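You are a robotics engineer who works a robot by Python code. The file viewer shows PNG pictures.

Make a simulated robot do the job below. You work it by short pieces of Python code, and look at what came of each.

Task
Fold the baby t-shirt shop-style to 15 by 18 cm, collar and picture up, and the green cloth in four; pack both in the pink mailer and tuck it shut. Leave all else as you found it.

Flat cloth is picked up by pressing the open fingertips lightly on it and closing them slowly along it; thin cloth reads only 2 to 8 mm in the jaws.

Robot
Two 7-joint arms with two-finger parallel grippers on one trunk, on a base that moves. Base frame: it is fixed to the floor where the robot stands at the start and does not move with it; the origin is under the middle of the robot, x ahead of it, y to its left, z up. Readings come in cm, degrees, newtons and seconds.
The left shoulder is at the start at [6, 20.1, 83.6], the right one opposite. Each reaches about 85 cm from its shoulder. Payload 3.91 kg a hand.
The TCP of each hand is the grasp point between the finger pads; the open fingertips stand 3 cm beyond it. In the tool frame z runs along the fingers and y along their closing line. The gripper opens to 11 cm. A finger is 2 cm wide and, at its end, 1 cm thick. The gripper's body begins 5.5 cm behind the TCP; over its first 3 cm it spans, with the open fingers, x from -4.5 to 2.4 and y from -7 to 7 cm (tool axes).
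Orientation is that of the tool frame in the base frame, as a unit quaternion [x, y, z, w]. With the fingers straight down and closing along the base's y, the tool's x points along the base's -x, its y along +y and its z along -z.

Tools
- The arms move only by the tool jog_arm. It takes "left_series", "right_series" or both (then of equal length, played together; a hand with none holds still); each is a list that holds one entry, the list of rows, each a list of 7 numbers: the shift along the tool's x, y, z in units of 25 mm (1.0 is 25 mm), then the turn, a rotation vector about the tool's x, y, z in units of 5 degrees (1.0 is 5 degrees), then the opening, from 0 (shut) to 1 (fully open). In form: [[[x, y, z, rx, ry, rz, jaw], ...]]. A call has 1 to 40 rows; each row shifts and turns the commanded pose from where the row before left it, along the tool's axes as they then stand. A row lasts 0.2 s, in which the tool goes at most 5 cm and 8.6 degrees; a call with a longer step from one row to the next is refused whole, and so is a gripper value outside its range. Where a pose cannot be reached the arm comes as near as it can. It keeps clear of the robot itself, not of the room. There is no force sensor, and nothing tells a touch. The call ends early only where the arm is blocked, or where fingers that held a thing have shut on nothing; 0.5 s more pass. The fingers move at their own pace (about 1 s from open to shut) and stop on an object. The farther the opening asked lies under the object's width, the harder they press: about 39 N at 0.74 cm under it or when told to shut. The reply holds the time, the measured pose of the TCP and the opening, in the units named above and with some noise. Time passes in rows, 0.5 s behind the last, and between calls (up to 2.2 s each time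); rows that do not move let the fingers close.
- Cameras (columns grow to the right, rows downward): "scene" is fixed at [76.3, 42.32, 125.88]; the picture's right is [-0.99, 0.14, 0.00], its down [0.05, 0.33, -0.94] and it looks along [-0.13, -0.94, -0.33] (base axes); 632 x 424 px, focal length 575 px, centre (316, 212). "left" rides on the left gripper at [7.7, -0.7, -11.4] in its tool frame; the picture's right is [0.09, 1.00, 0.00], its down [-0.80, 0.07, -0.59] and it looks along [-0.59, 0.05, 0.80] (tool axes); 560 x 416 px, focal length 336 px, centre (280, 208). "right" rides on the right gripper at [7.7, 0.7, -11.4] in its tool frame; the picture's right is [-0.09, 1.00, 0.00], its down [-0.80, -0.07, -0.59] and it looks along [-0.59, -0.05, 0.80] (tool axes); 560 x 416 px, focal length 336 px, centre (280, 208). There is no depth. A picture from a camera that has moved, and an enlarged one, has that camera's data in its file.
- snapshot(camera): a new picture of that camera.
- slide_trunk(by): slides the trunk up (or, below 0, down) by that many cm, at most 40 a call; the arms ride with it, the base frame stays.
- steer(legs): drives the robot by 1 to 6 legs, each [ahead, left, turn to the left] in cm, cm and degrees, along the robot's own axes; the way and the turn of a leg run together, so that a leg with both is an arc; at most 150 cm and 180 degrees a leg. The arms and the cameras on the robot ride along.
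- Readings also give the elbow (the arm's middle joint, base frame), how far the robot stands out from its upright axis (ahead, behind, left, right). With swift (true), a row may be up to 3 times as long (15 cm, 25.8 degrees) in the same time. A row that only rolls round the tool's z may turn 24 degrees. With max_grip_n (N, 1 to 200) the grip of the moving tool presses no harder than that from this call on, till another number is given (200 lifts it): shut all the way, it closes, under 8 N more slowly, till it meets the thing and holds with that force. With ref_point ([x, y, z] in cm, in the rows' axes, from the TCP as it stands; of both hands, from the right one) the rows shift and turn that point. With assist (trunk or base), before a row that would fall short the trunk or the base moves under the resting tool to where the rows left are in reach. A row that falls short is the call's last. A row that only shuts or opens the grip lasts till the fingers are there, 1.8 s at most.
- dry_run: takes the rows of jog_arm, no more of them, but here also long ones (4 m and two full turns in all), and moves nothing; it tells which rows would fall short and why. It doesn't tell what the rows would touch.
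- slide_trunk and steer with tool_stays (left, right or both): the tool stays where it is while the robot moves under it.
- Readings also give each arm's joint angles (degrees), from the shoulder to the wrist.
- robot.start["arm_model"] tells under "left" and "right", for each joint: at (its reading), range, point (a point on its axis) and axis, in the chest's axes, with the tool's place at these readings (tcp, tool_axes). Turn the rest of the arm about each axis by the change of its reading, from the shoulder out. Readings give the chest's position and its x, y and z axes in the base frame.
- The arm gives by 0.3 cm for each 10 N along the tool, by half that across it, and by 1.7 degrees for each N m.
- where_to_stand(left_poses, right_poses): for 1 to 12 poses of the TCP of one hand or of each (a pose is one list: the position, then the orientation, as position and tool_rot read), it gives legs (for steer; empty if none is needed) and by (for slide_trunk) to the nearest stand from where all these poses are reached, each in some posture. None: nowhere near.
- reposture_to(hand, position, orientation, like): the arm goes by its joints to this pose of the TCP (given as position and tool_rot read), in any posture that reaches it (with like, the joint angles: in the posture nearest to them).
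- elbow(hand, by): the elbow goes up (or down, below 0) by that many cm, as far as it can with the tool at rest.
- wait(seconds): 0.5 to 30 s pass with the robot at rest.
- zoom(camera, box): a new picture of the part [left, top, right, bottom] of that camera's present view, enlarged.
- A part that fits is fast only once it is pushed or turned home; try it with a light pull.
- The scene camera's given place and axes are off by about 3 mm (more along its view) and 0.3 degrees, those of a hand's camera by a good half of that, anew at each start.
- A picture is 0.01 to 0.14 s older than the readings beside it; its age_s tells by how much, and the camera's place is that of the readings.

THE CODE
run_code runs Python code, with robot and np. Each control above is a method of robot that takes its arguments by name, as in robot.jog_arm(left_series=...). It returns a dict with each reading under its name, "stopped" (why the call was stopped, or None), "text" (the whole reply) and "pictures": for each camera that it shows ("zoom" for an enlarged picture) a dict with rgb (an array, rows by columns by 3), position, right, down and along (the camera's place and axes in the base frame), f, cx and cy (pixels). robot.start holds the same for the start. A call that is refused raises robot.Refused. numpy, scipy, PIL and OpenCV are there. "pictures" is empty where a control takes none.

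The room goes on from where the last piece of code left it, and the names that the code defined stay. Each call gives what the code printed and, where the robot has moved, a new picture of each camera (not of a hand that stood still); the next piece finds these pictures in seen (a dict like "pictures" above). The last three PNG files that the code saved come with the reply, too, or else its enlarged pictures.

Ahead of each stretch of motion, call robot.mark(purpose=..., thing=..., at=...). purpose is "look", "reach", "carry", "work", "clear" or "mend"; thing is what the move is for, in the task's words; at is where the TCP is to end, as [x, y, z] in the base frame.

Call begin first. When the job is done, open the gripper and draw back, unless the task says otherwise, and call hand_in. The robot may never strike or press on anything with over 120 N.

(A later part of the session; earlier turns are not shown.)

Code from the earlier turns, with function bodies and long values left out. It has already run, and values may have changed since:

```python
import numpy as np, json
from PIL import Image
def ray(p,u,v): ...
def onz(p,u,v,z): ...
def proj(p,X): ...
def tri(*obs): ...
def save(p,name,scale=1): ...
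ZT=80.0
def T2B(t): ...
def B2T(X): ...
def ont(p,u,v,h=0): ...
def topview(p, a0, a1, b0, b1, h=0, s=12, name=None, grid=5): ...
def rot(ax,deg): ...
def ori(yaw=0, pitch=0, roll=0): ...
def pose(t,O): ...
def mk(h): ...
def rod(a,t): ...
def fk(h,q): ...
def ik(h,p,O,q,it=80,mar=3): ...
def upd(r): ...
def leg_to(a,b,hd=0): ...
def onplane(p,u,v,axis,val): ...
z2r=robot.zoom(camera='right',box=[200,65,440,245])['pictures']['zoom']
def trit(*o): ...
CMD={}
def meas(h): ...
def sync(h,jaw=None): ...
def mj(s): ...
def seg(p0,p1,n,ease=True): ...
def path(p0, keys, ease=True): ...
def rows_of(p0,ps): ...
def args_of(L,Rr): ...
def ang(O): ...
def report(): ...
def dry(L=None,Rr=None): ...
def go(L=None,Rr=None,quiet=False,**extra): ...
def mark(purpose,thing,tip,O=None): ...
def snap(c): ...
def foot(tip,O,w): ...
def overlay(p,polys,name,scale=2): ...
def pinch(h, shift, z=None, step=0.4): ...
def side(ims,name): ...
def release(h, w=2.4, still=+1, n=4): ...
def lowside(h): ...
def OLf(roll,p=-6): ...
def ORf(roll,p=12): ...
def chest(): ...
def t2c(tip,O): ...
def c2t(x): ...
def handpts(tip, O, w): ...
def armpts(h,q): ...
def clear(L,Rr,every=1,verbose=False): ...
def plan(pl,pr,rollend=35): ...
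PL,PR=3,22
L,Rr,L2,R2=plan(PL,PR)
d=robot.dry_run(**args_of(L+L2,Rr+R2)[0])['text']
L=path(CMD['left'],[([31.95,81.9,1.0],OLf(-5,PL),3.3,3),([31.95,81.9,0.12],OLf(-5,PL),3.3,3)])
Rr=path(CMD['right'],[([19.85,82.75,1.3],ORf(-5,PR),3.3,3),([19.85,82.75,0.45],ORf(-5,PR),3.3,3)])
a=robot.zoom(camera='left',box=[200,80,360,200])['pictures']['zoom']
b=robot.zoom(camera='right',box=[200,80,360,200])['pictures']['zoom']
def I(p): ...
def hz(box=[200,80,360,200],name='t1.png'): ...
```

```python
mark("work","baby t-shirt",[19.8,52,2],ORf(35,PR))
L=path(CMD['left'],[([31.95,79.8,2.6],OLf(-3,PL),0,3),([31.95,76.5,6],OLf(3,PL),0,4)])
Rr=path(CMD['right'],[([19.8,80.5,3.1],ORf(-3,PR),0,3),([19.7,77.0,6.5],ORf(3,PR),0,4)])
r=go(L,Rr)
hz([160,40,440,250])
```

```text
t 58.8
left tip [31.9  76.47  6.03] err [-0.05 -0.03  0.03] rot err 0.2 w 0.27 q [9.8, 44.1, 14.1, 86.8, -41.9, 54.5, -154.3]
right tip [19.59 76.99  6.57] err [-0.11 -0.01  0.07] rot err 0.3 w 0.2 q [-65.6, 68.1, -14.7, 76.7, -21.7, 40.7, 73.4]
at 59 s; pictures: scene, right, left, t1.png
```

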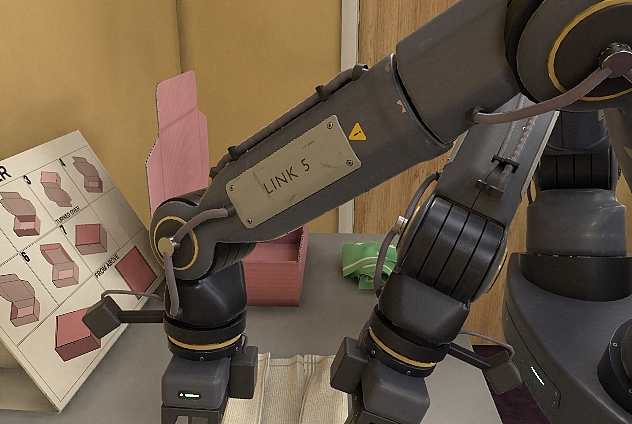

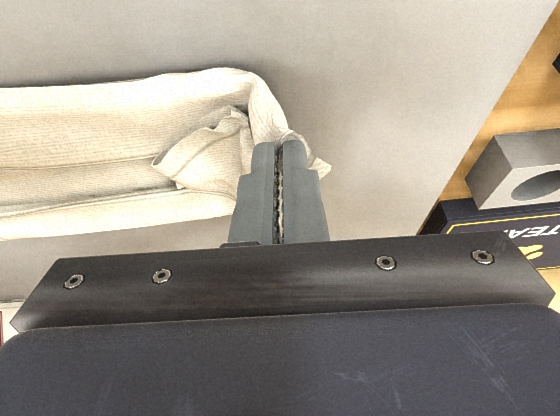

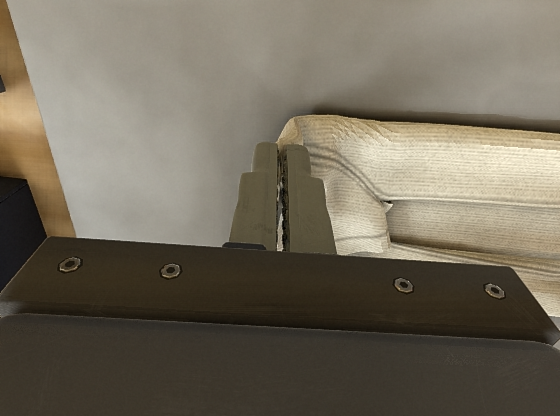

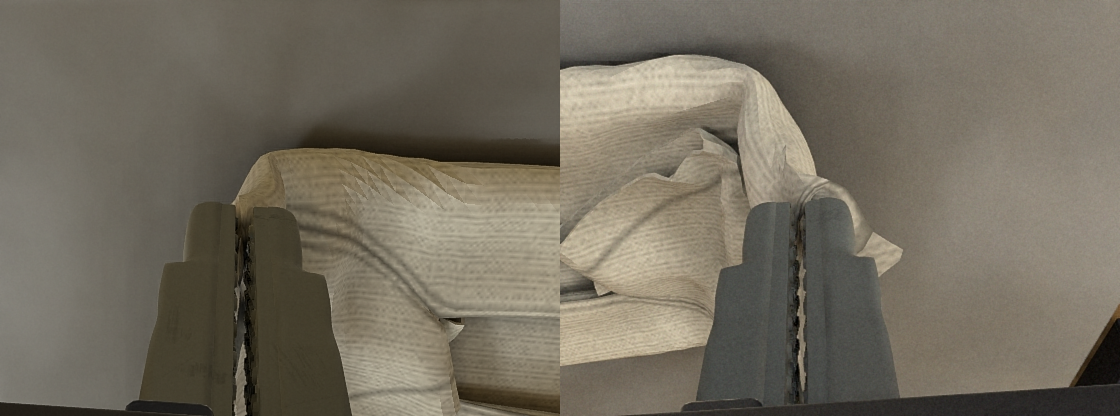

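```python
L=path(CMD['left'],[([31.95,69,8.8],OLf(12,PL),0,4),([31.95,60,6.6],OLf(26,PL),0,5),([31.95,54,3.0],OLf(36,PL),0,5)])
Rr=path(CMD['right'],[([19.7,68.8,9.3],ORf(12,PR),0,4),([19.7,59.3,7.1],ORf(26,PR),0,5),([19.7,53.1,3.4],ORf(36,PR),0,5)])
d=robot.dry_run(**args_of(L,Rr)[0])['text'];print(d);clear(L,Rr)
if 'every row' in d:
    r=go(L,Rr)
    hz([140,20,480,270])
    save(robot.zoom(camera='scene',box=[210,325,360,424])['pictures']['zoom'],'t2.png')
```

```text
every row is in reach
arm gap [3.  3.2 3.5 3.8 4.3 4.7 5.  5.3 5.5 5.7 5.9 5.9 5.9 5.9] q [ -30.   79.    5.   55.  -52.   87. -126.] [-20.  45. -11. 128. -42. -25.  61.]
t 62.8
left tip [31.89 54.    3.  ] err [-0.06  0.    0.  ] rot err 0.2 w 0.27 q [-30.1, 78.0, 4.7, 56.0, -51.7, 85.9, -126.0]
right tip [19.6  53.11  3.39] err [-0.1   0.01 -0.01] rot err 0.2 w 0.2 q [-21.9, 45.2, -11.7, 128.1, -42.5, -25.0, 62.3]
at 63 s; pictures: scene, right, left, t1.png, t2.png
```

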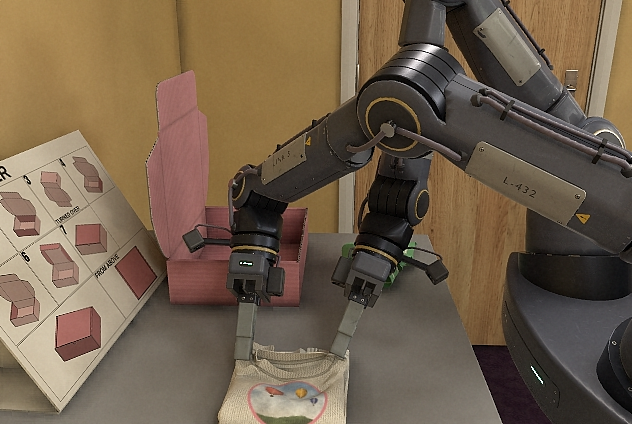

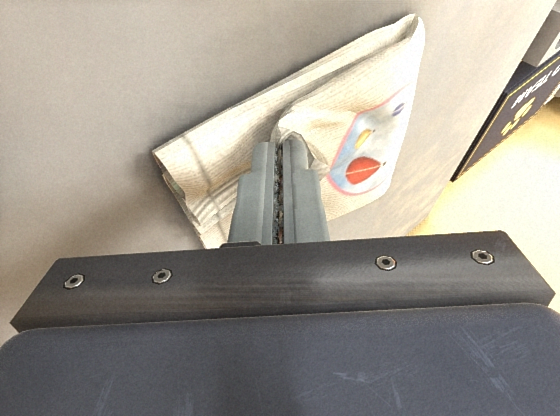

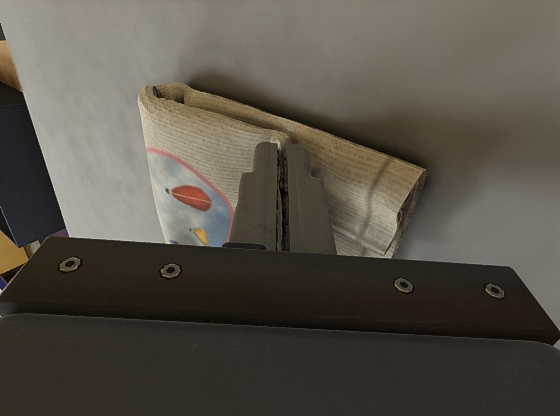

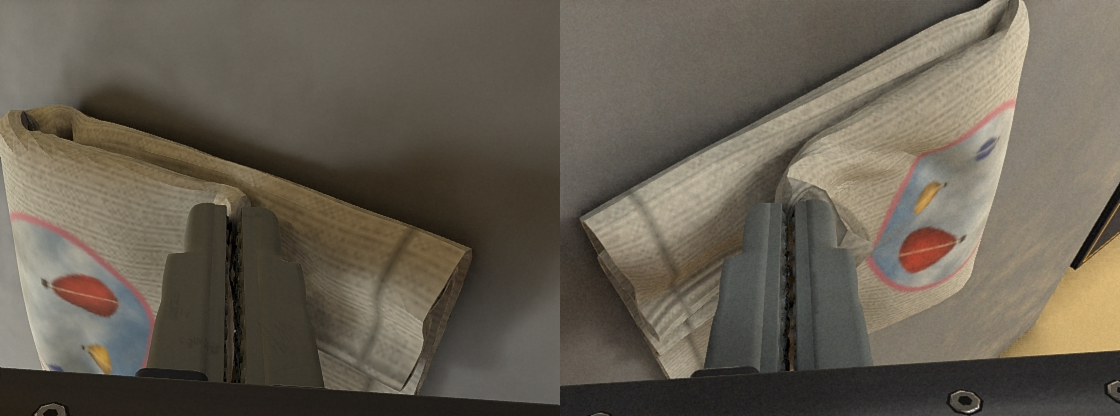

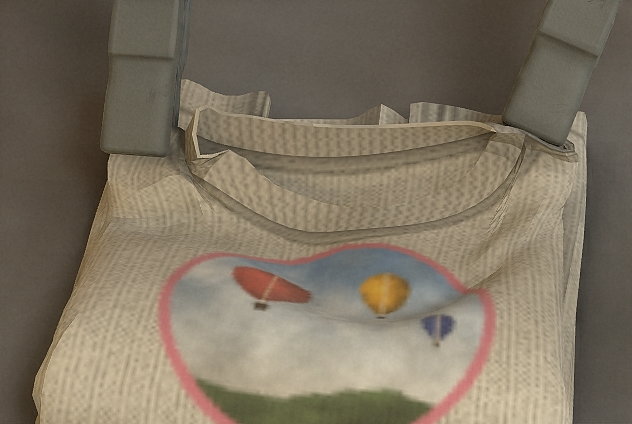

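```python
P9={c:snap(c) for c in('left','right','scene')}
print('left cam hem',[ont(P9['left'],u,v,0.2) for u,v in((427,170),(396,250))],'fold',[ont(P9['left'],u,v,h) for u,v,h in((138,96,1.2),(138,96,1.8),(150,180,1.8),(165,240,1.8))],'side',[ont(P9['left'],u,v,0.3) for u,v in((185,84),(300,127))])
print('right cam hem',[ont(P9['right'],u,v,0.2) for u,v in((152,152),(203,245))],'fold',[ont(P9['right'],u,v,h) for u,v,h in((420,16,1.2),(423,35,1.8),(405,130,1.8),(388,190,1.8))],'side',[ont(P9['right'],u,v,0.3) for u,v in((395,22),(280,86))])
print('far fold corner',trit((P9['left'],139,95),(P9['right'],388,192)))
print('far fold corner',trit((P9['left'],139,95),(P9['scene'],218,413)))
side([topview(P9['left'],14,38,46,72,h=1.2,s=22,grid=2),topview(P9['right'],14,38,46,72,h=1.2,s=22,grid=2)],'t1.png')
```

```text
left cam hem [array([32.6, 47.9,  0.2]), array([27.85, 47.98,  0.2 ])] fold [array([31.52, 67.73,  1.2 ]), array([31.83, 66.8 ,  1.8 ]), array([25.31, 66.8 ,  1.8 ]), array([19.77, 65.85,  1.8 ])] side [array([33.06, 63.7 ,  0.3 ]), array([32.71, 54.68,  0.3 ])]
right cam hem [array([18.1 , 48.45,  0.2 ]), array([27.4 , 48.12,  0.2 ])] fold [array([18.39, 65.27,  1.2 ]), array([19.23, 65.16,  1.8 ]), array([28.02, 66.61,  1.8 ]), array([37.21, 67.13,  1.8 ])] side [array([18.68, 64.27,  0.3 ]), array([18.46, 55.66,  0.3 ])]
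far fold corner (array([32.79, 64.09,  3.48]), [0.0, 0.0])
far fold corner (array([32.89, 64.64,  3.15]), [0.27, 0.27])
at 63 s; pictures: t1.png
```

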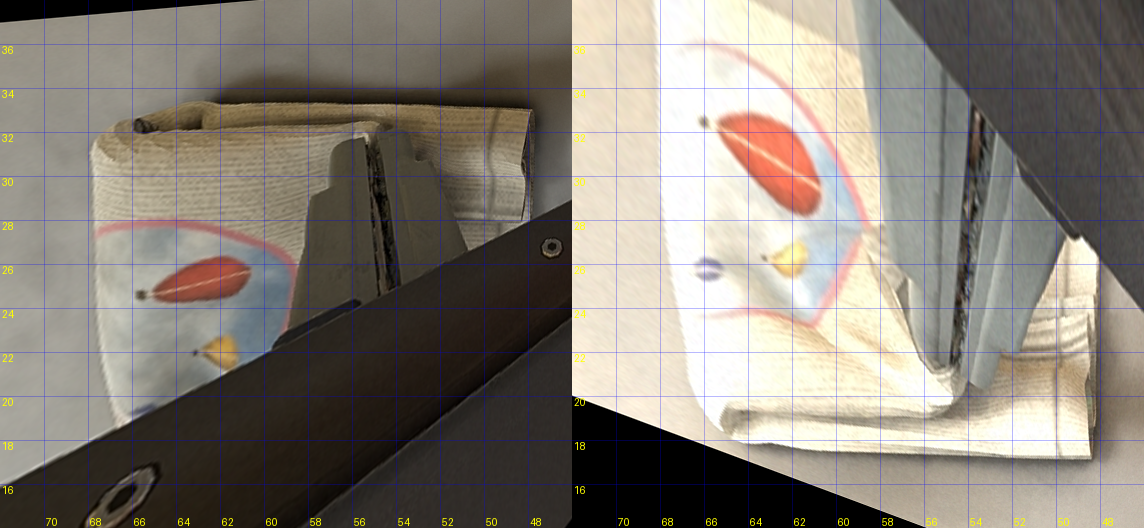

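```python
L=path(CMD['left'],[([31.95,49.6,2.7],OLf(36,PL),0,7)])
Rr=path(CMD['right'],[([19.5,48.9,3.0],ORf(36,PR),0,7)])
d=robot.dry_run(**args_of(L,Rr)[0])['text'];print(d);clear(L,Rr)
if 'every row' in d:
    r=go(L,Rr)
    P9={c:snap(c) for c in('left','right','scene')}
    za,zb_=hz([110,10,470,280])
    zs9=robot.zoom(camera='scene',box=[210,325,360,424])['pictures']['zoom'];save(zs9,'t2.png')
```

```text
every row is in reach
arm gap [5.9 5.8 5.6 5.4 5.3 5.1 5. ] q [ -33.   85.    6.   44.  -50.   91. -128.] [-14.  43. -12. 130. -51. -26.  63.]
t 64.4
left tip [31.93 49.54  2.62] err [-0.02 -0.06 -0.08] rot err 0.2 w 0.27 q [-33.6, 84.5, 5.6, 44.8, -50.3, 91.0, -127.7]
right tip [19.4  48.84  2.96] err [-0.1  -0.06 -0.04] rot err 0.2 w 0.2 q [-13.0, 42.6, -11.3, 130.0, -51.2, -25.9, 62.1]
at 64 s; pictures: scene, right, left, t1.png, t2.png
```

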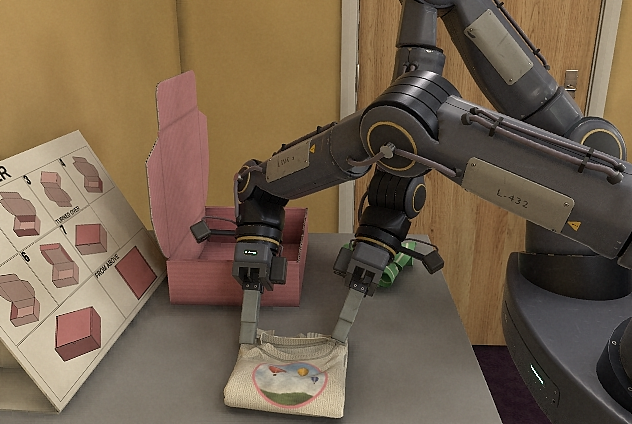

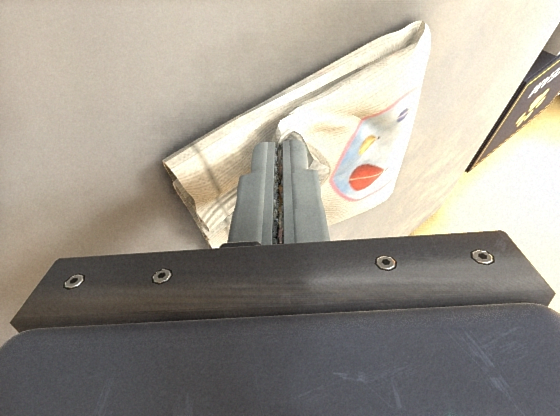

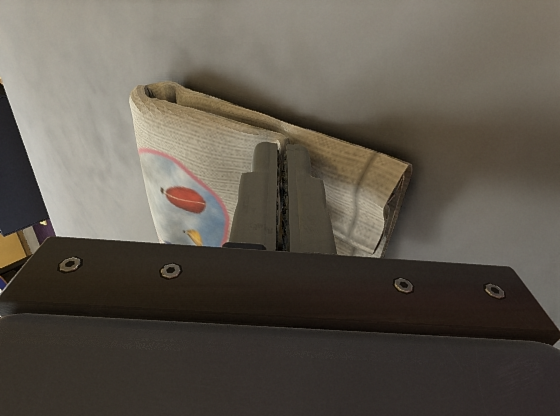

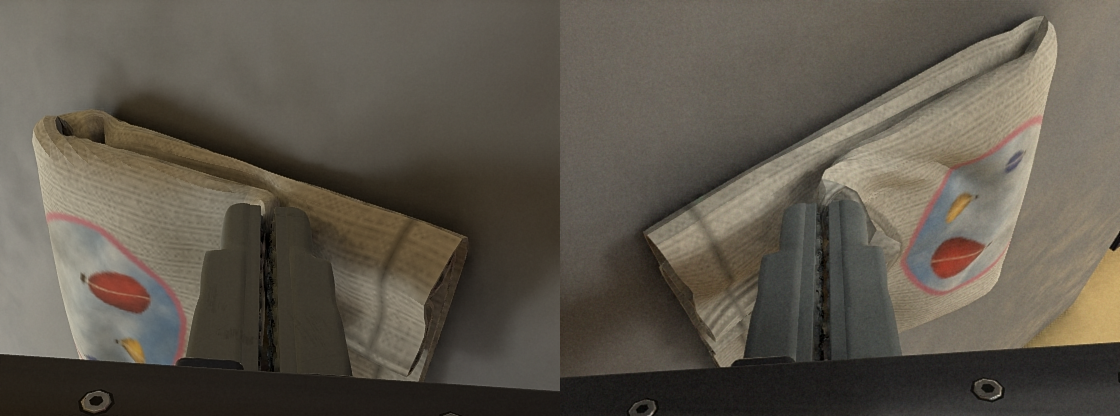

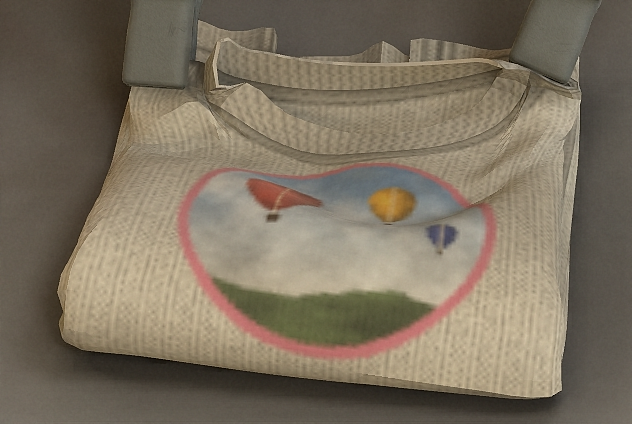

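```python
print('left cam hem',[ont(P9['left'],u,v,0.2) for u,v in((412,165),(385,250))])
print('right cam hem',[ont(P9['right'],u,v,0.2) for u,v in((162,162),(211,245))])
print('scene fold bottom',[ont(zs9,u,v,h) for u,v,h in((64,345,0.6),(300,374,0.6),(555,397,0.6),(64,345,1.0),(300,374,1.0),(555,397,1.0))])
print('far fold corner',trit((za,36,128),(zs9,58,298)),'near',trit((zb_,486,18),(zs9,561,385)))
print('red balloon basket',trit((za,84,277),(zs9,273,217),(zb_,424,240)))
print('blue basket',trit((zs9,440,251),(zb_,463,150)))
topview(zs9,14,38,40,66,h=2.0,s=26,grid=2,name='t1.png')
```

```text
left cam hem [array([32.8 , 44.07,  0.2 ]), array([27.87, 44.  ,  0.2 ])]
right cam hem [array([18.28, 44.28,  0.2 ]), array([27.07, 44.26,  0.2 ])]
scene fold bottom [array([33.34, 60.09,  0.6 ]), array([26.39, 61.11,  0.6 ]), array([19.15, 61.82,  0.6 ]), array([33.22, 60.6 ,  1.  ]), array([26.34, 61.61,  1.  ]), array([19.16, 62.31,  1.  ])]
far fold corner (array([32.95, 60.84,  2.86]), [0.3, 0.3]) near (array([18.89, 61.6 ,  0.77]), [0.11, 0.11])
red balloon basket (array([27.26, 57.82,  3.35]), [0.18, 0.23, 0.3])
blue basket (array([22.38, 58.88,  3.09]), [0.17, 0.17])
at 64 s; pictures: t1.png
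```

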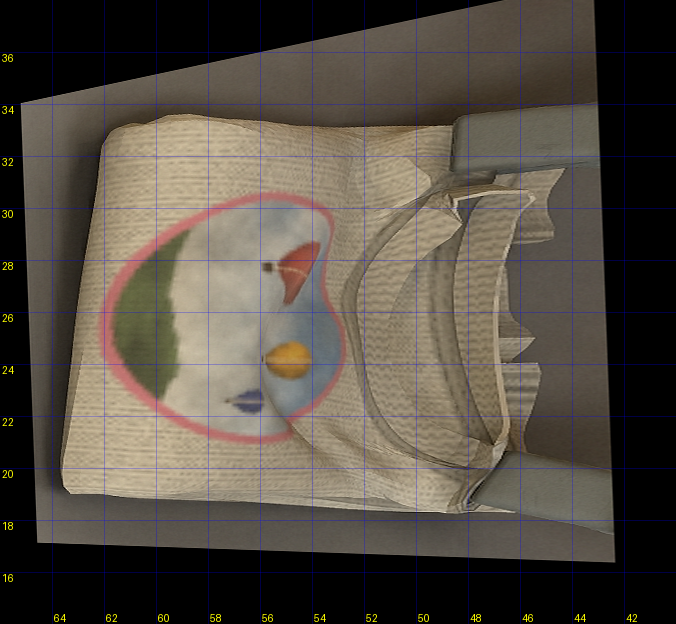

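```python
def rel2(h,dirv,w=2.6):
    t,O,_=CMD[h];out=[]
    for x,s in((1.2,0),(1.7,.25),(2.2,.55),(w,.8),(w,1)):out.append((t+np.array(dirv)*s,O,x))
    return out
L=rel2('left',[0,-0.95,0.6]);Rr=rel2('right',[0,-0.95,0.6])
L+=path(L[-1],[([31.9,45.8,4.8],OLf(30,PL),2.6,4),([31,46,11],OLf(12,PL+4),3,4),([30,50,18],OLf(0,PL+4),3,4)])
Rr+=path(Rr[-1],[([19.4,45.0,4.8],ORf(30,PR),2.6,4),([16,41,11],ORf(12,14),3,4),([12,36,18],ORf(0,5),3,4)])
d=robot.dry_run(**args_of(L,Rr)[0])['text'];print(d);clear(L,Rr)
if 'every row' in d:
    mark("clear","baby t-shirt",[30,50,18])
    r=go(L,Rr)
    P10={c:snap(c) for c in('left','right','scene')}
    zs10=robot.zoom(camera='scene',box=[210,315,360,420])['pictures']['zoom'];save(zs10,'t2.png')
    side([topview(P10['left'],14,38,40,66,h=1.5,s=22,grid=2),topview(zs10,14,38,40,66,h=1.5,s=22,grid=2)],'t1.png')
```

```text
every row is in reach
arm gap [5.1 5.  4.8 4.7 4.7 4.8 4.9 4.9 5.1 5.8 6.  6.4 6.7 7.1 7.6 8.4 8.7] q [ -20.   48.   20.   75.  -38.   70. -130.] [ 20.   8.  41. 123. -31.  57.  39.]
t 69.6
left tip [29.91 49.98 17.96] err [-0.09 -0.02 -0.04] rot err 0.3 w 2.89 q [-20.3, 48.0, 20.0, 75.1, -38.1, 69.6, -129.6]
right tip [11.92 36.   17.95] err [-0.08 -0.   -0.05] rot err 0.2 w 2.92 q [20.0, 7.6, 40.8, 123.7, -30.8, 56.9, 38.3]
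at 70 s; pictures: scene, right, left, t2.png, t1.png
```

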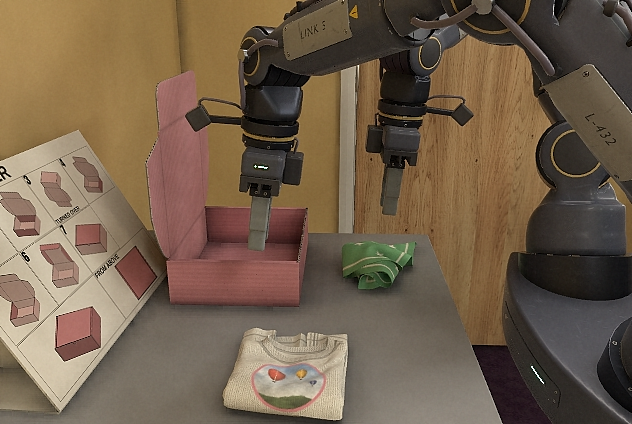

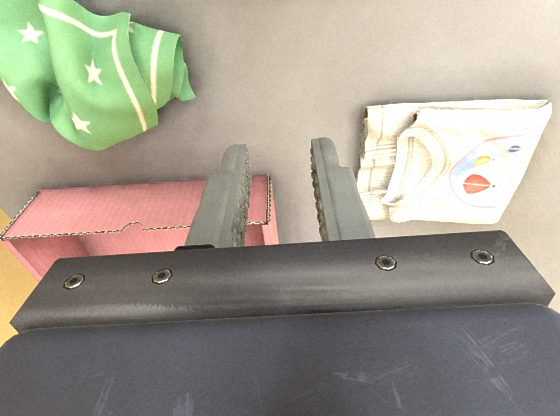

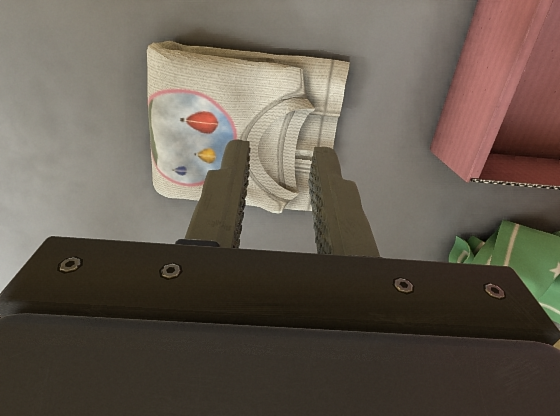

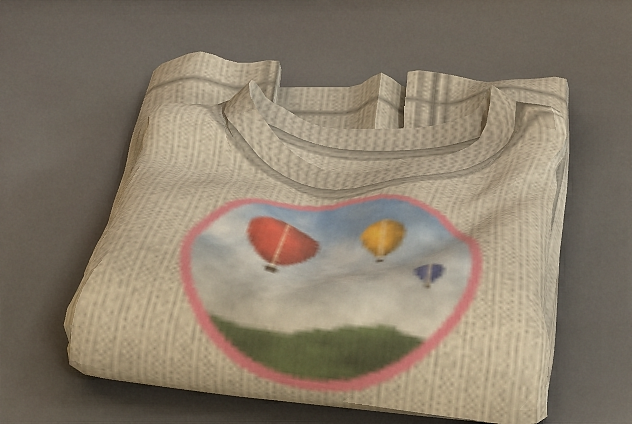

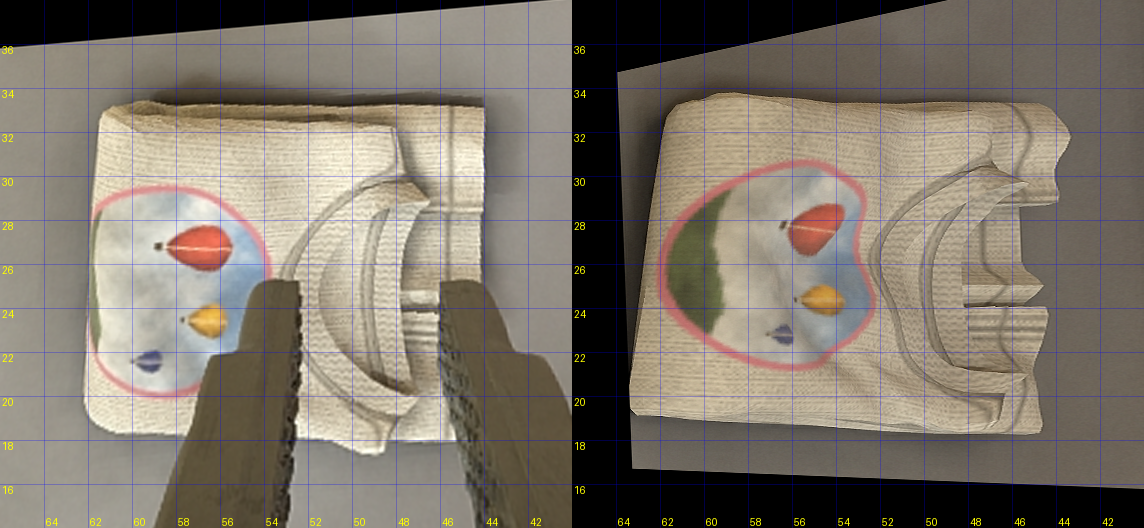

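```python
zA=robot.zoom(camera='left',box=[230,40,370,230])['pictures']['zoom']
zB=robot.zoom(camera='right',box=[345,90,485,230])['pictures']['zoom']
zC=robot.zoom(camera='scene',box=[235,318,355,378])['pictures']['zoom']
def up(p,s=2): return I(p).resize((p['rgb'].shape[1]*s,p['rgb'].shape[0]*s),Image.LANCZOS)
up(zA).save('t1.png');up(zB).save('t2.png');up(zC).save('t3.png')
```

```text
at 70 s; pictures: t1.png, t2.png, t3.png
```

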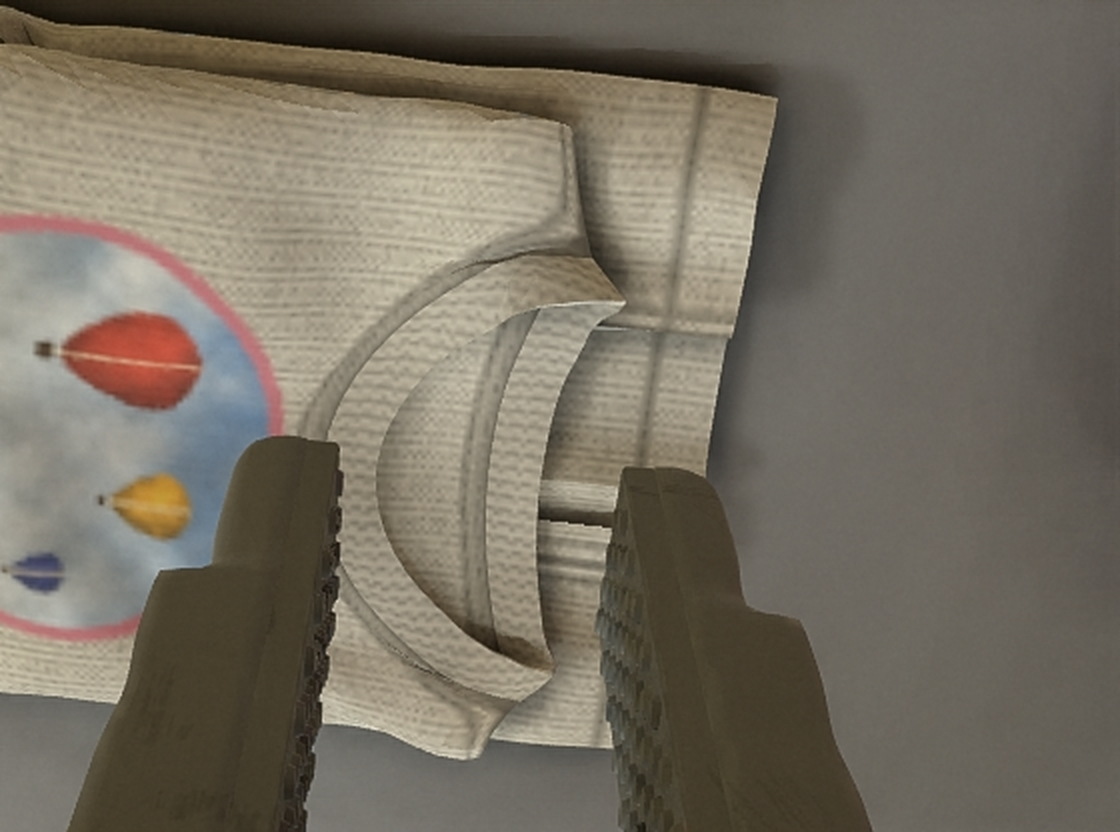

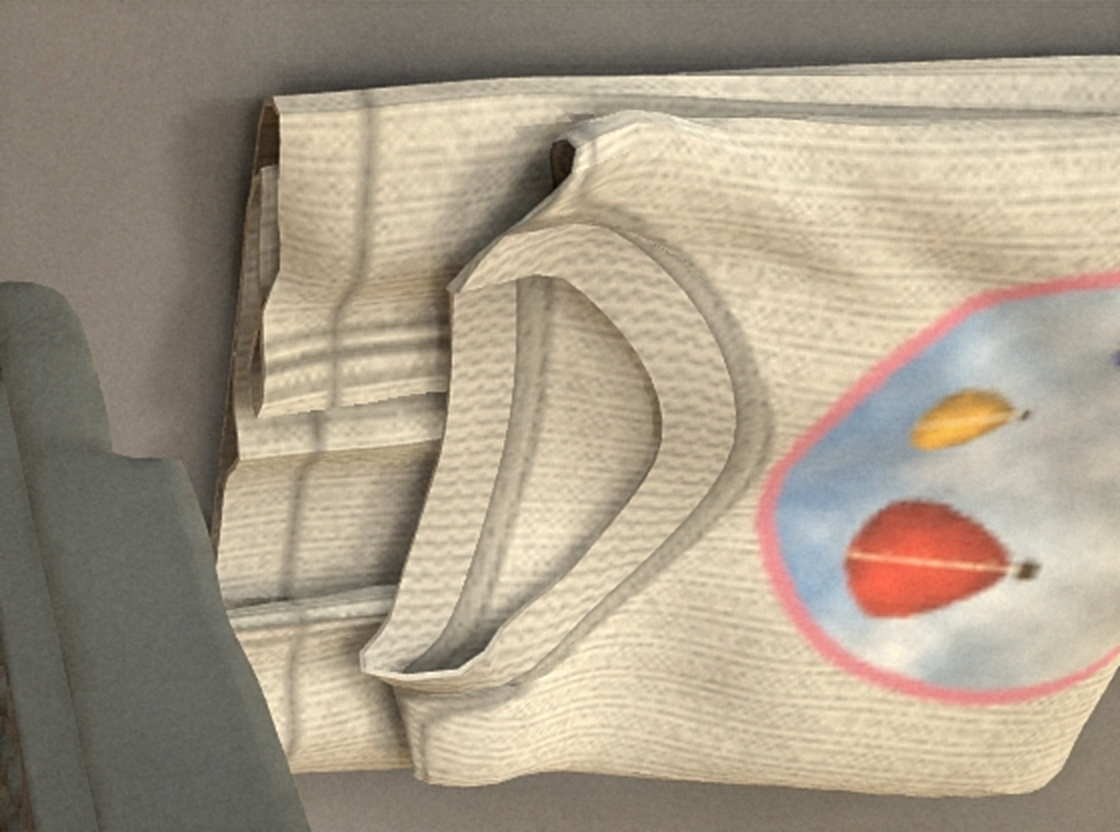

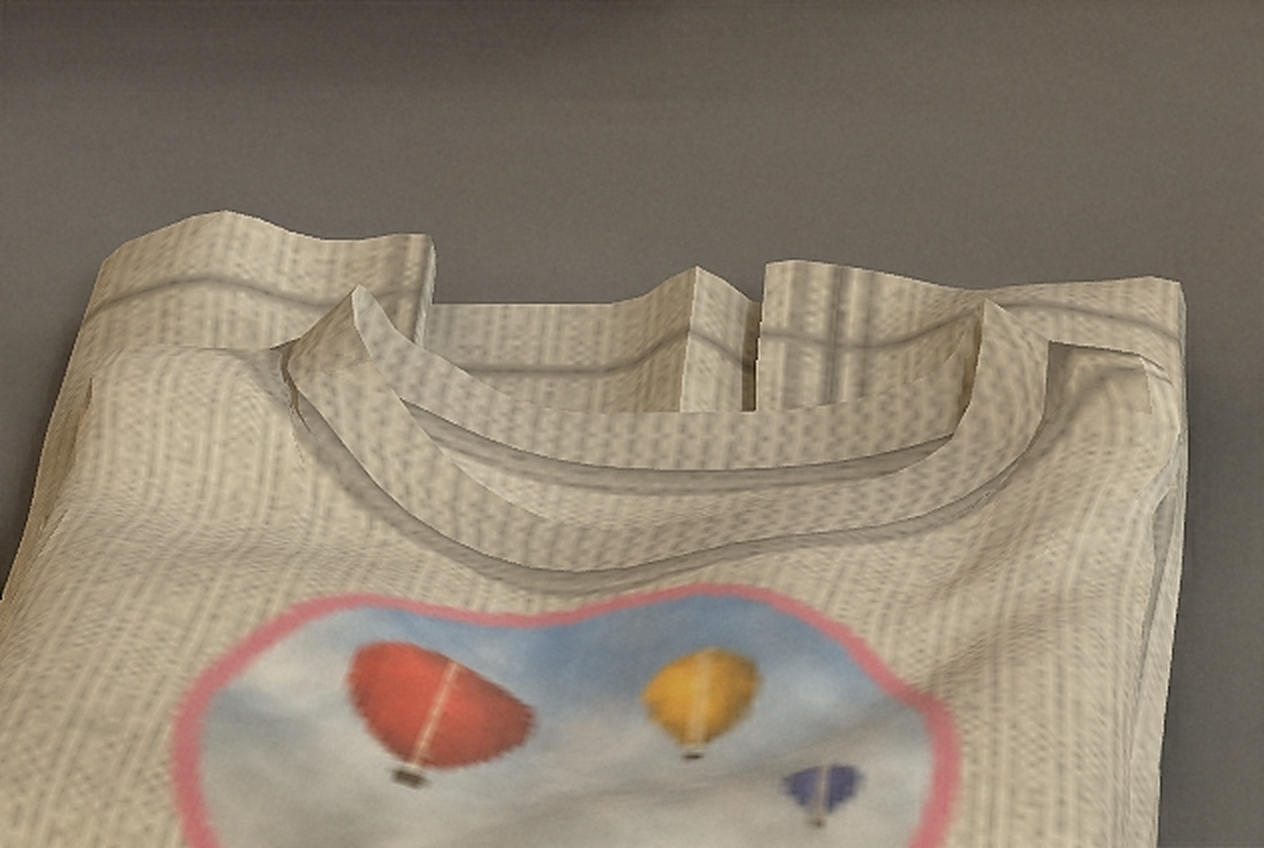

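```python
def t3(*o): return trit(*[(p,u/2,v/2) for p,u,v in o])
print('far collar tip',t3((zA,626,303),(zB,362,660),(zC,358,287)))
print('near collar tip',t3((zA,552,670),(zB,450,292),(zC,986,300)))
print('far shoulder corner',t3((zA,570,126),(zB,417,778),(zC,100,358)))
print('near shoulder corner',t3((zA,478,757),(zB,570,135),(zC,1146,360)))
print('far neck seam',t3((zA,590,258),(zB,393,688),(zC,290,345)))
print('near neck seam',t3((zA,520,702),(zB,505,235),(zC,1048,342)))
print('back collar mid',t3((zA,541,490),(zB,432,480),(zC,640,412)))
print('front collar mid',t3((zA,377,470),(zB,660,440),(zC,600,530)))
print('hem far flap end',t3((zA,733,337),(zC,432,238)),'near flap end',t3((zB,258,416),(zC,766,264)),'ridge',t3((zB,238,460),(zC,697,267)))
print('yellow basket',t3((zA,102,500),(zB,1026,414),(zC,693,755)))
```

```text
far collar tip (array([29.17, 46.55,  2.19]), [0.19, 0.19, 0.33])
near collar tip (array([20.74, 47.05,  2.57]), [0.2, 0.14, 0.22])
far shoulder corner (array([32.5 , 48.11,  2.04]), [0.23, 0.08, 0.28])
near shoulder corner (array([18.35, 48.55,  2.55]), [0.28, 0.32, 0.49])
far neck seam (array([30.04, 47.38,  1.9 ]), [0.26, 0.07, 0.29])
near neck seam (array([19.84, 47.78,  2.45]), [0.23, 0.11, 0.29])
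back collar mid (array([25.14, 47.75,  1.47]), [0.58, 0.24, 0.51])
front collar mid (array([25.13, 51.53,  1.68]), [0.35, 0.44, 0.71])
hem far flap end (array([28.56, 44.16,  1.71]), [0.2, 0.2]) near flap end (array([23.92, 44.26,  1.25]), [0.19, 0.19]) ridge (array([24.94, 44.02,  1.06]), [0.14, 0.14])
yellow basket (array([24.06, 57.37,  2.6 ]), [0.17, 0.12, 0.2])
at 70 s; pictures: none, as the robot has not moved
```

```python
gA=robot.zoom(camera='right',box=[0,0,210,156])['pictures']['zoom']
gB=robot.zoom(camera='scene',box=[330,228,430,296])['pictures']['zoom']
gC=robot.zoom(camera='left',box=[430,200,560,297])['pictures']['zoom']
up(gA).save('t1.png');up(gB).save('t2.png');up(gC).save('t3.png')
```

```text
at 70 s; pictures: t1.png, t2.png, t3.png
```

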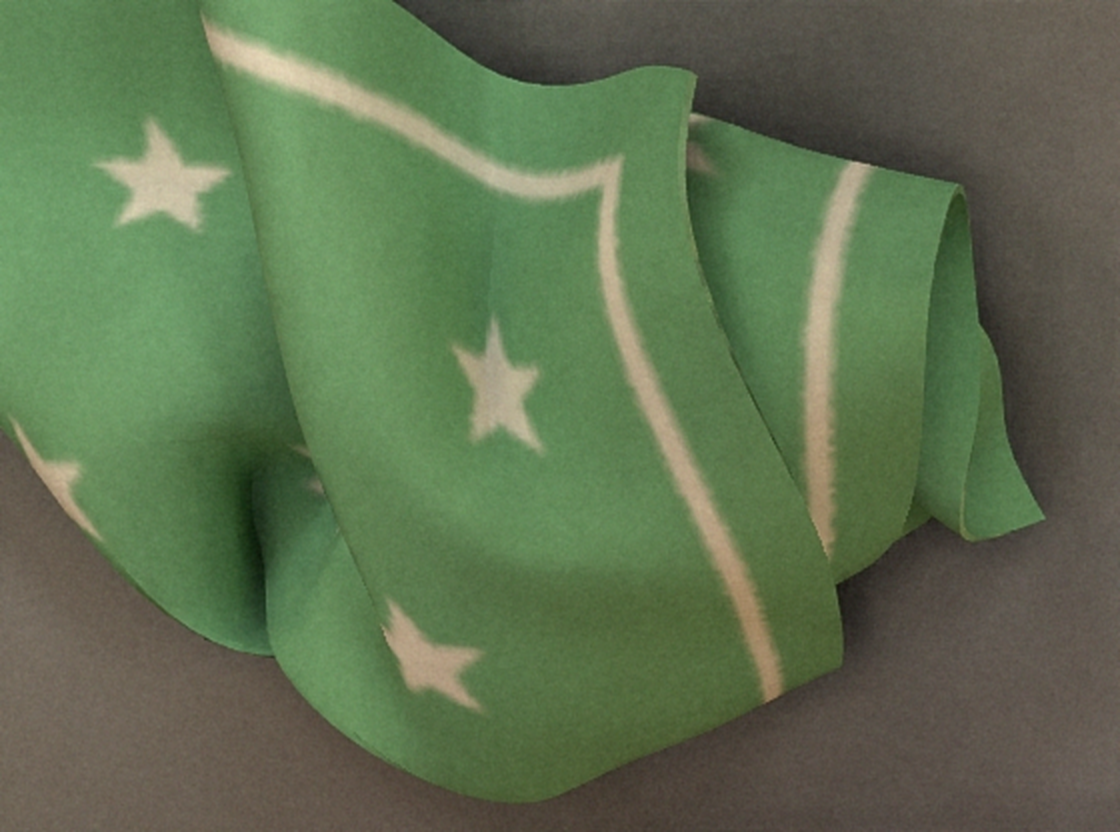

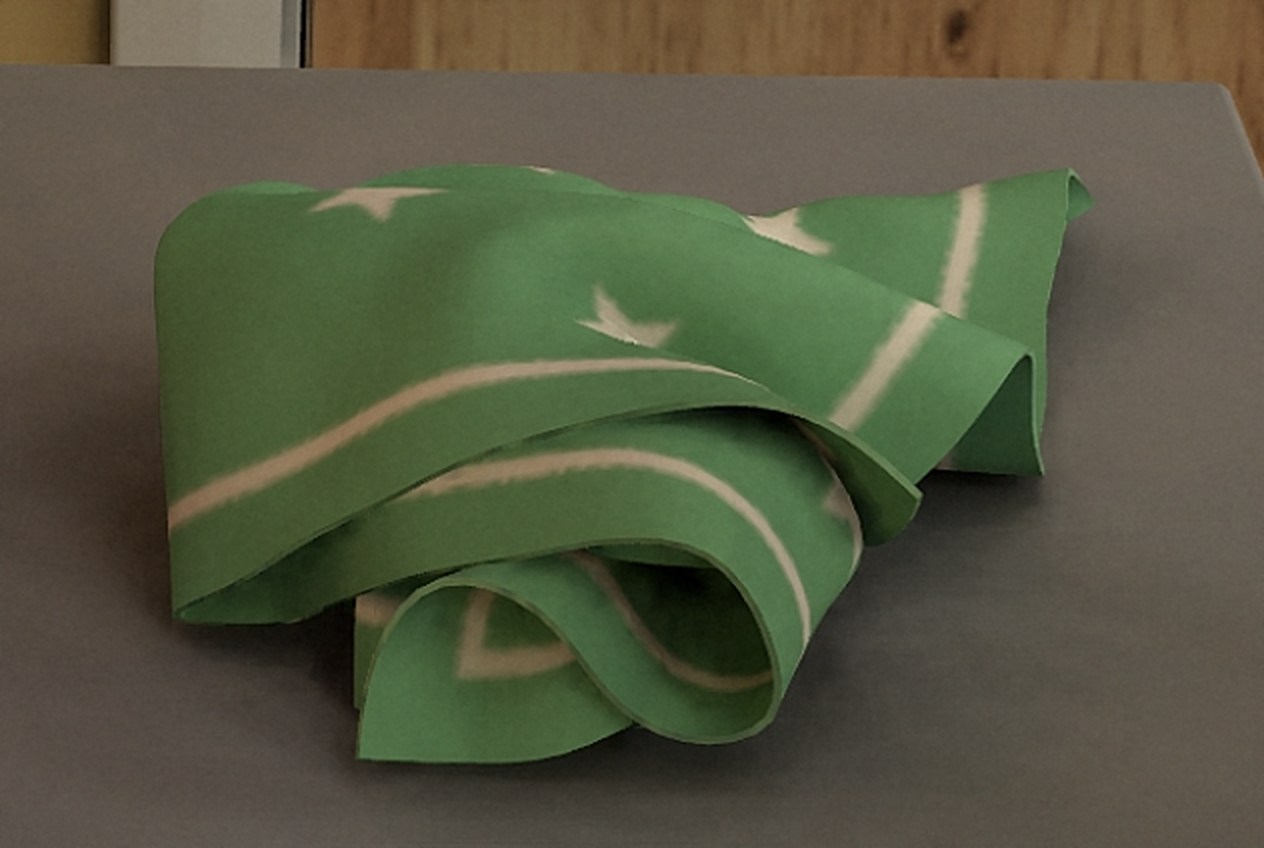

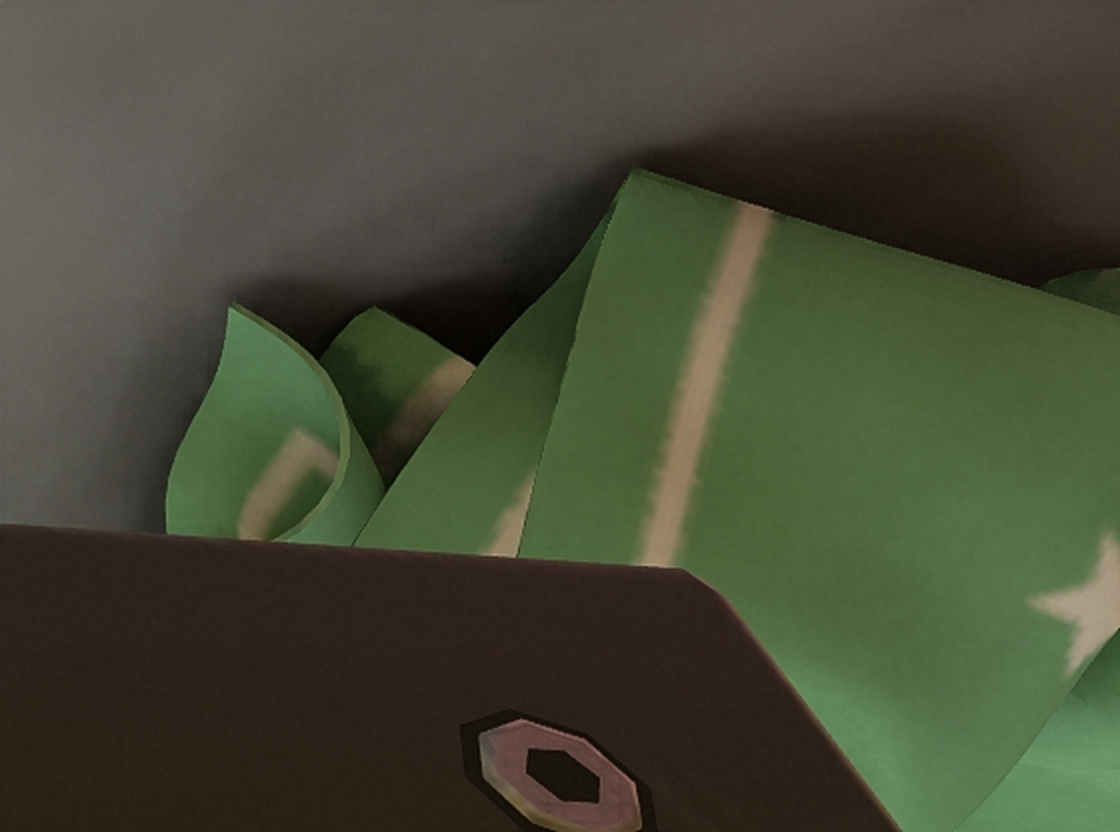

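```python
def t3(*o): return trit(*[(p,u/2,v/2) for p,u,v in o])
print('C1',t3((gA,696,75),(gB,920,495),(z2r,704,210)))
print('C1 stripe corner',t3((gA,615,165),(z2r,656,250)))
print('C2',t3((gA,1044,518),(gB,360,757),(gC,232,303)))
print('C2 stripe corner',t3((gB,463,672),(gC,298,437)))
print('C2 curl top',t3((gA,968,535),(gB,410,600),(gC,345,420)))
print('turn',t3((gA,841,664),(gB,178,615),(gC,637,168)))
print('loop',t3((gA,962,188),(gB,765,635)))
print('star1',t3((gA,495,390),(gB,625,322),(z2r,572,346)),'star2',t3((gA,425,660),(gB,385,195),(z2r,498,472)))
print('ridge edge',t3((gB,1028,350),(z2r,470,108)))
# edge points: match along epipolar lines
def epi(pa,ua,va,pb,curve):
    o,d=ray(pa,ua/2,va/2);best=None
    c=np.array(curve,float);cs=np.vstack([c[i]+(c[i+1]-c[i])*s for i in range(len(c)-1) for s in np.linspace(0,1,20)])
    for u,v in cs:
        X,e=tri((pa,ua/2,va/2),(pb,u/2,v/2))
        if best is None or e[0]<best[1]:best=(B2T(X),e[0])
    return best
cur=[(920,495),(850,437),(790,410),(730,403),(640,410),(520,445),(400,497),(300,552),(178,615)]
for u,v in((686,170),(700,270),(740,370),(790,470),(830,570)):print(epi(gA,u,v,gB,cur))
```

```text
C1 (array([ 7.89, 25.2 ,  3.17]), [0.2, 0.37, 0.2])
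C1 stripe corner (array([ 8.78, 23.76,  3.2 ]), [0.03, 0.03])
C2 (array([15.76, 27.77,  0.48]), [0.2, 0.37, 0.24])
C2 stripe corner (array([14.48, 27.03,  1.64]), [0.31, 0.31])
C2 curl top (array([15.16, 26.95,  2.43]), [0.22, 0.29, 0.14])
turn (array([18.28, 23.12,  0.39]), [0.22, 0.36, 0.28])
loop (array([10.16, 28.28,  2.43]), [0.5, 0.5])
star1 (array([11.68, 21.  ,  3.93]), [0.23, 0.48, 0.26]) star2 (array([15.32, 18.51,  4.93]), [0.12, 0.29, 0.17])
ridge edge (array([ 5.1 , 18.15,  2.27]), [0.76, 0.76])
(array([ 8.79, 25.01,  3.78]), 0.01)
(array([ 9.91, 25.  ,  4.47]), 0.0)
(array([11.23, 25.17,  4.7 ]), 0.01)
(array([12.84, 25.27,  4.44]), 0.01)
(array([14.92, 24.91,  3.39]), 0.01)
at 70 s; pictures: none, as the robot has not moved
```

```python
lg=leg_to(-31,32);print(lg)
mark("reach","green cloth",[8.4,23.8,3.2],ori(0,0,-55))
r=upd(robot.steer(legs=[lg],tool_stays='both'));print(r['stopped'],r['time'],B2T(r['robot x, y, heading'][:2]+[ZT]),r['robot x, y, heading'],r['stands out'])
report()
for h in('left','right'):sync(h)
```

```text
[-8.252171531549486, -20.671129986561805, -0.10000000000000014]
None 74.8 [-30.76  31.86   0.  ] [10.86, -33.44, -10.2] [69.0, 29.0, 37.0, 30.0]
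left tip [30.03 49.57 17.91] err [ 0.03 -0.43 -0.09] rot err 0.2 w 2.89 q [2.2, 43.7, 19.4, 67.9, -36.7, 70.7, -157.1]
right tip [12.01 35.6  17.88] err [ 0.01 -0.4  -0.12] rot err 0.2 w 2.92 q [-13.1, 43.4, 38.7, 93.0, -46.2, 71.1, 68.6]
at 75 s; pictures: scene, right, left
```

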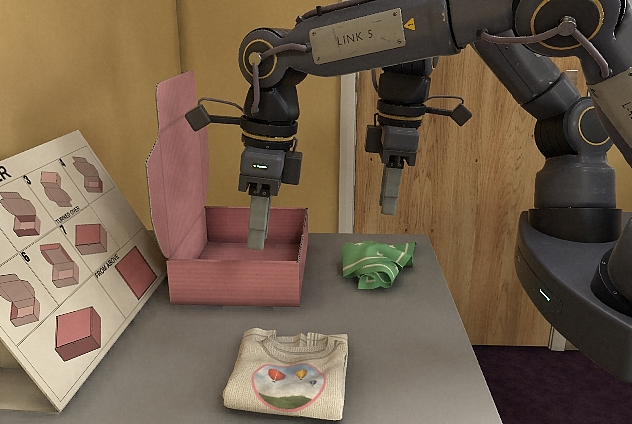

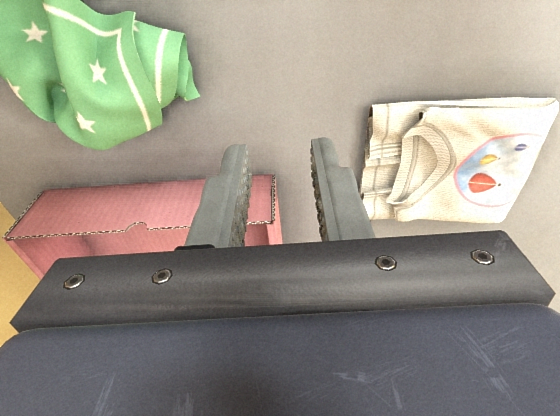

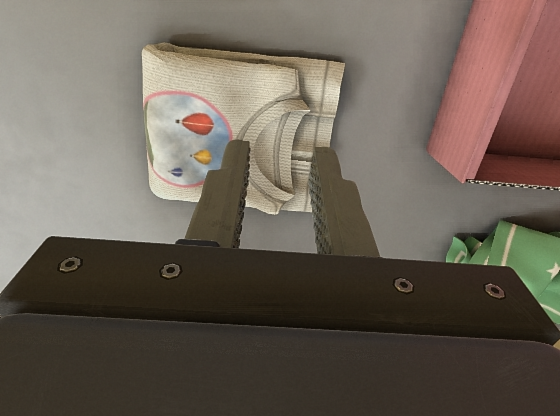

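```python
OC=ori(0,0,-55);g=np.array([8.45,23.4,2.7])
Rr=path(CMD['right'],[([9.5,32,11],ori(0,2,-35),3.5,6),(g-4.5*OC[:,2],OC,3.5,6)])
L=path(CMD['left'],[([24,46,21],ori(-90),3.5,12)])
d=robot.dry_run(**args_of(L,Rr+path(Rr[-1],[(g,OC,3.5,4)]))[0])['text'];print(d);clear(L,Rr+path(Rr[-1],[(g,OC,3.5,4)]))
if 'every row' in d:
    r=go(L,Rr)
    p=snap('right');z=robot.zoom(camera='right',box=[130,30,410,240])['pictures']['zoom']
    overlay(z,foot(g,OC,3.5)+[[np.array([7.89,25.2,3.17])],[np.array([8.78,23.76,3.2])],[np.array([15.76,27.77,.48])]],'t1.png')
```

```text
every row is in reach
arm gap [7.  5.3 4.5 4.6 5.7 5.2 4.4 4.3 5.  6.  6.6 7.  7.1 7.4 7.9 8.2] q [-12.  38.   4.  72. -22.  76. -69.] [-28.  74.  14.  89. -60.  95.  82.]
t 78.4
left tip [23.94 45.86 21.  ] err [-0.06 -0.14  0.  ] rot err 0.2 w 3.47 q [-11.9, 37.6, 3.8, 72.9, -22.3, 75.9, -68.5]
right tip [ 8.5  27.    5.29] err [ 0.05 -0.09  0.01] rot err 0.4 w 3.51 q [-31.9, 73.3, 15.5, 84.4, -56.5, 100.0, 80.0]
at 78 s; pictures: scene, right, left, t1.png
```

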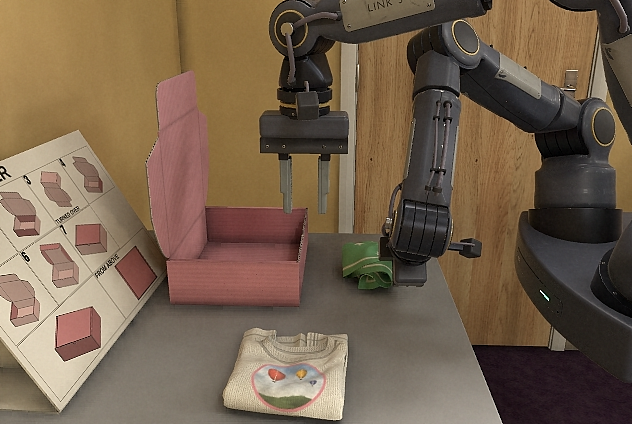

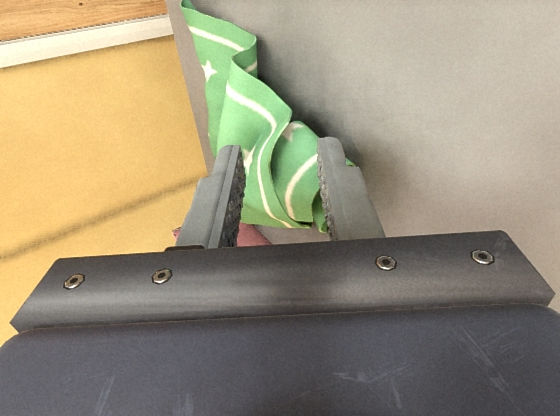

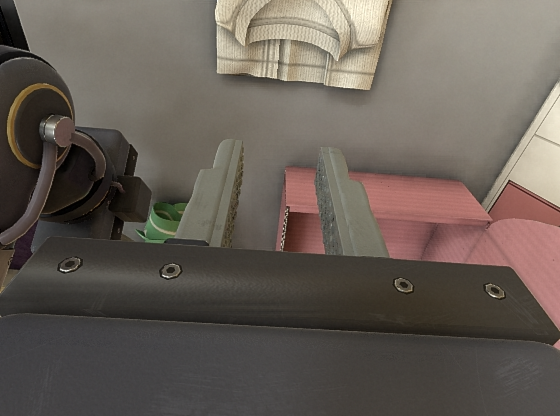

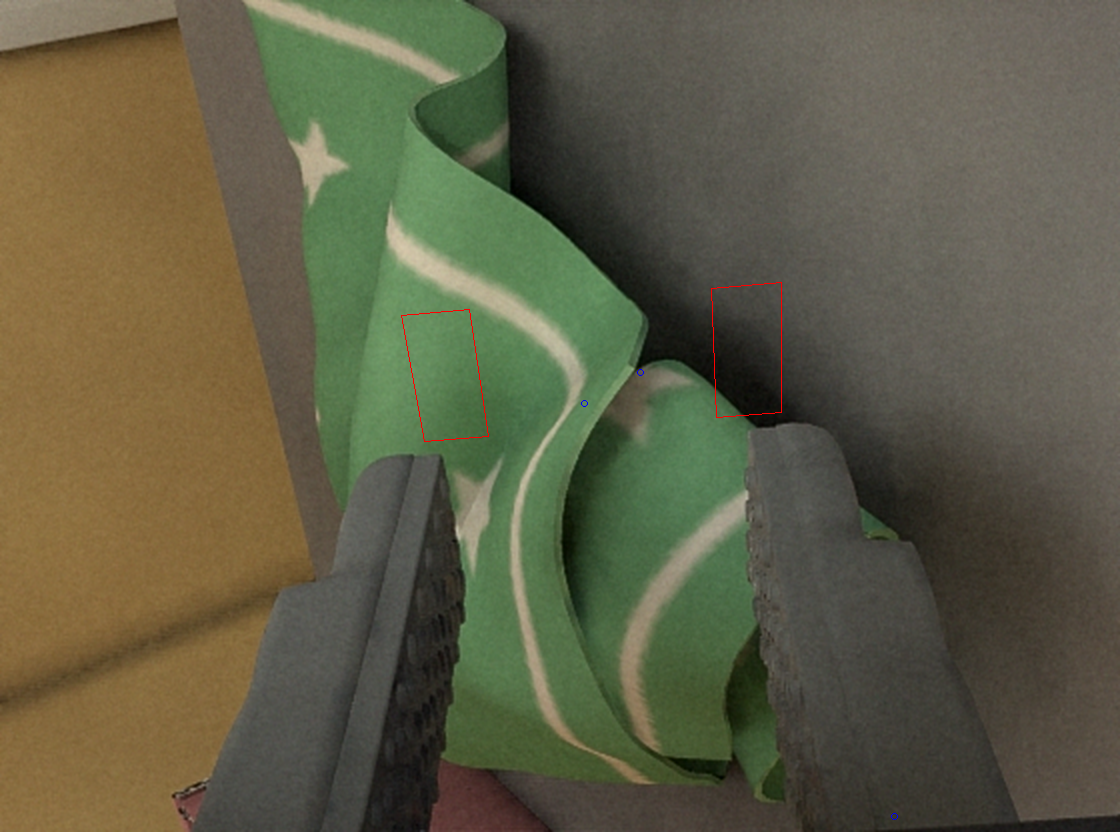

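```python
g=np.array([8.25,23.3,2.65])
Rr=path(CMD['right'],[(g,OC,3.3,5)])
Rr+=[(g,OC,x) for x in(2.6,1.9,1.2,0.6,0,0)]
r=go(None,Rr)
robot.zoom(camera='right',box=[180,60,380,210]);robot.zoom(camera='scene',box=[330,228,430,296])
```

```text
t 82.4
left tip [23.95 45.91 21.01] err [-0.05 -0.09  0.01] rot err 0.2 w 3.47 q [-11.8, 37.6, 3.8, 72.9, -22.3, 75.8, -68.6]
right tip [ 8.27 23.24  2.65] err [ 0.02 -0.06 -0.  ] rot err 0.4 w 0.16 q [-27.9, 73.5, 14.0, 90.1, -59.6, 95.2, 82.3]
at 82 s; pictures: scene, right, 157_zoom.png, 158_zoom.png
```

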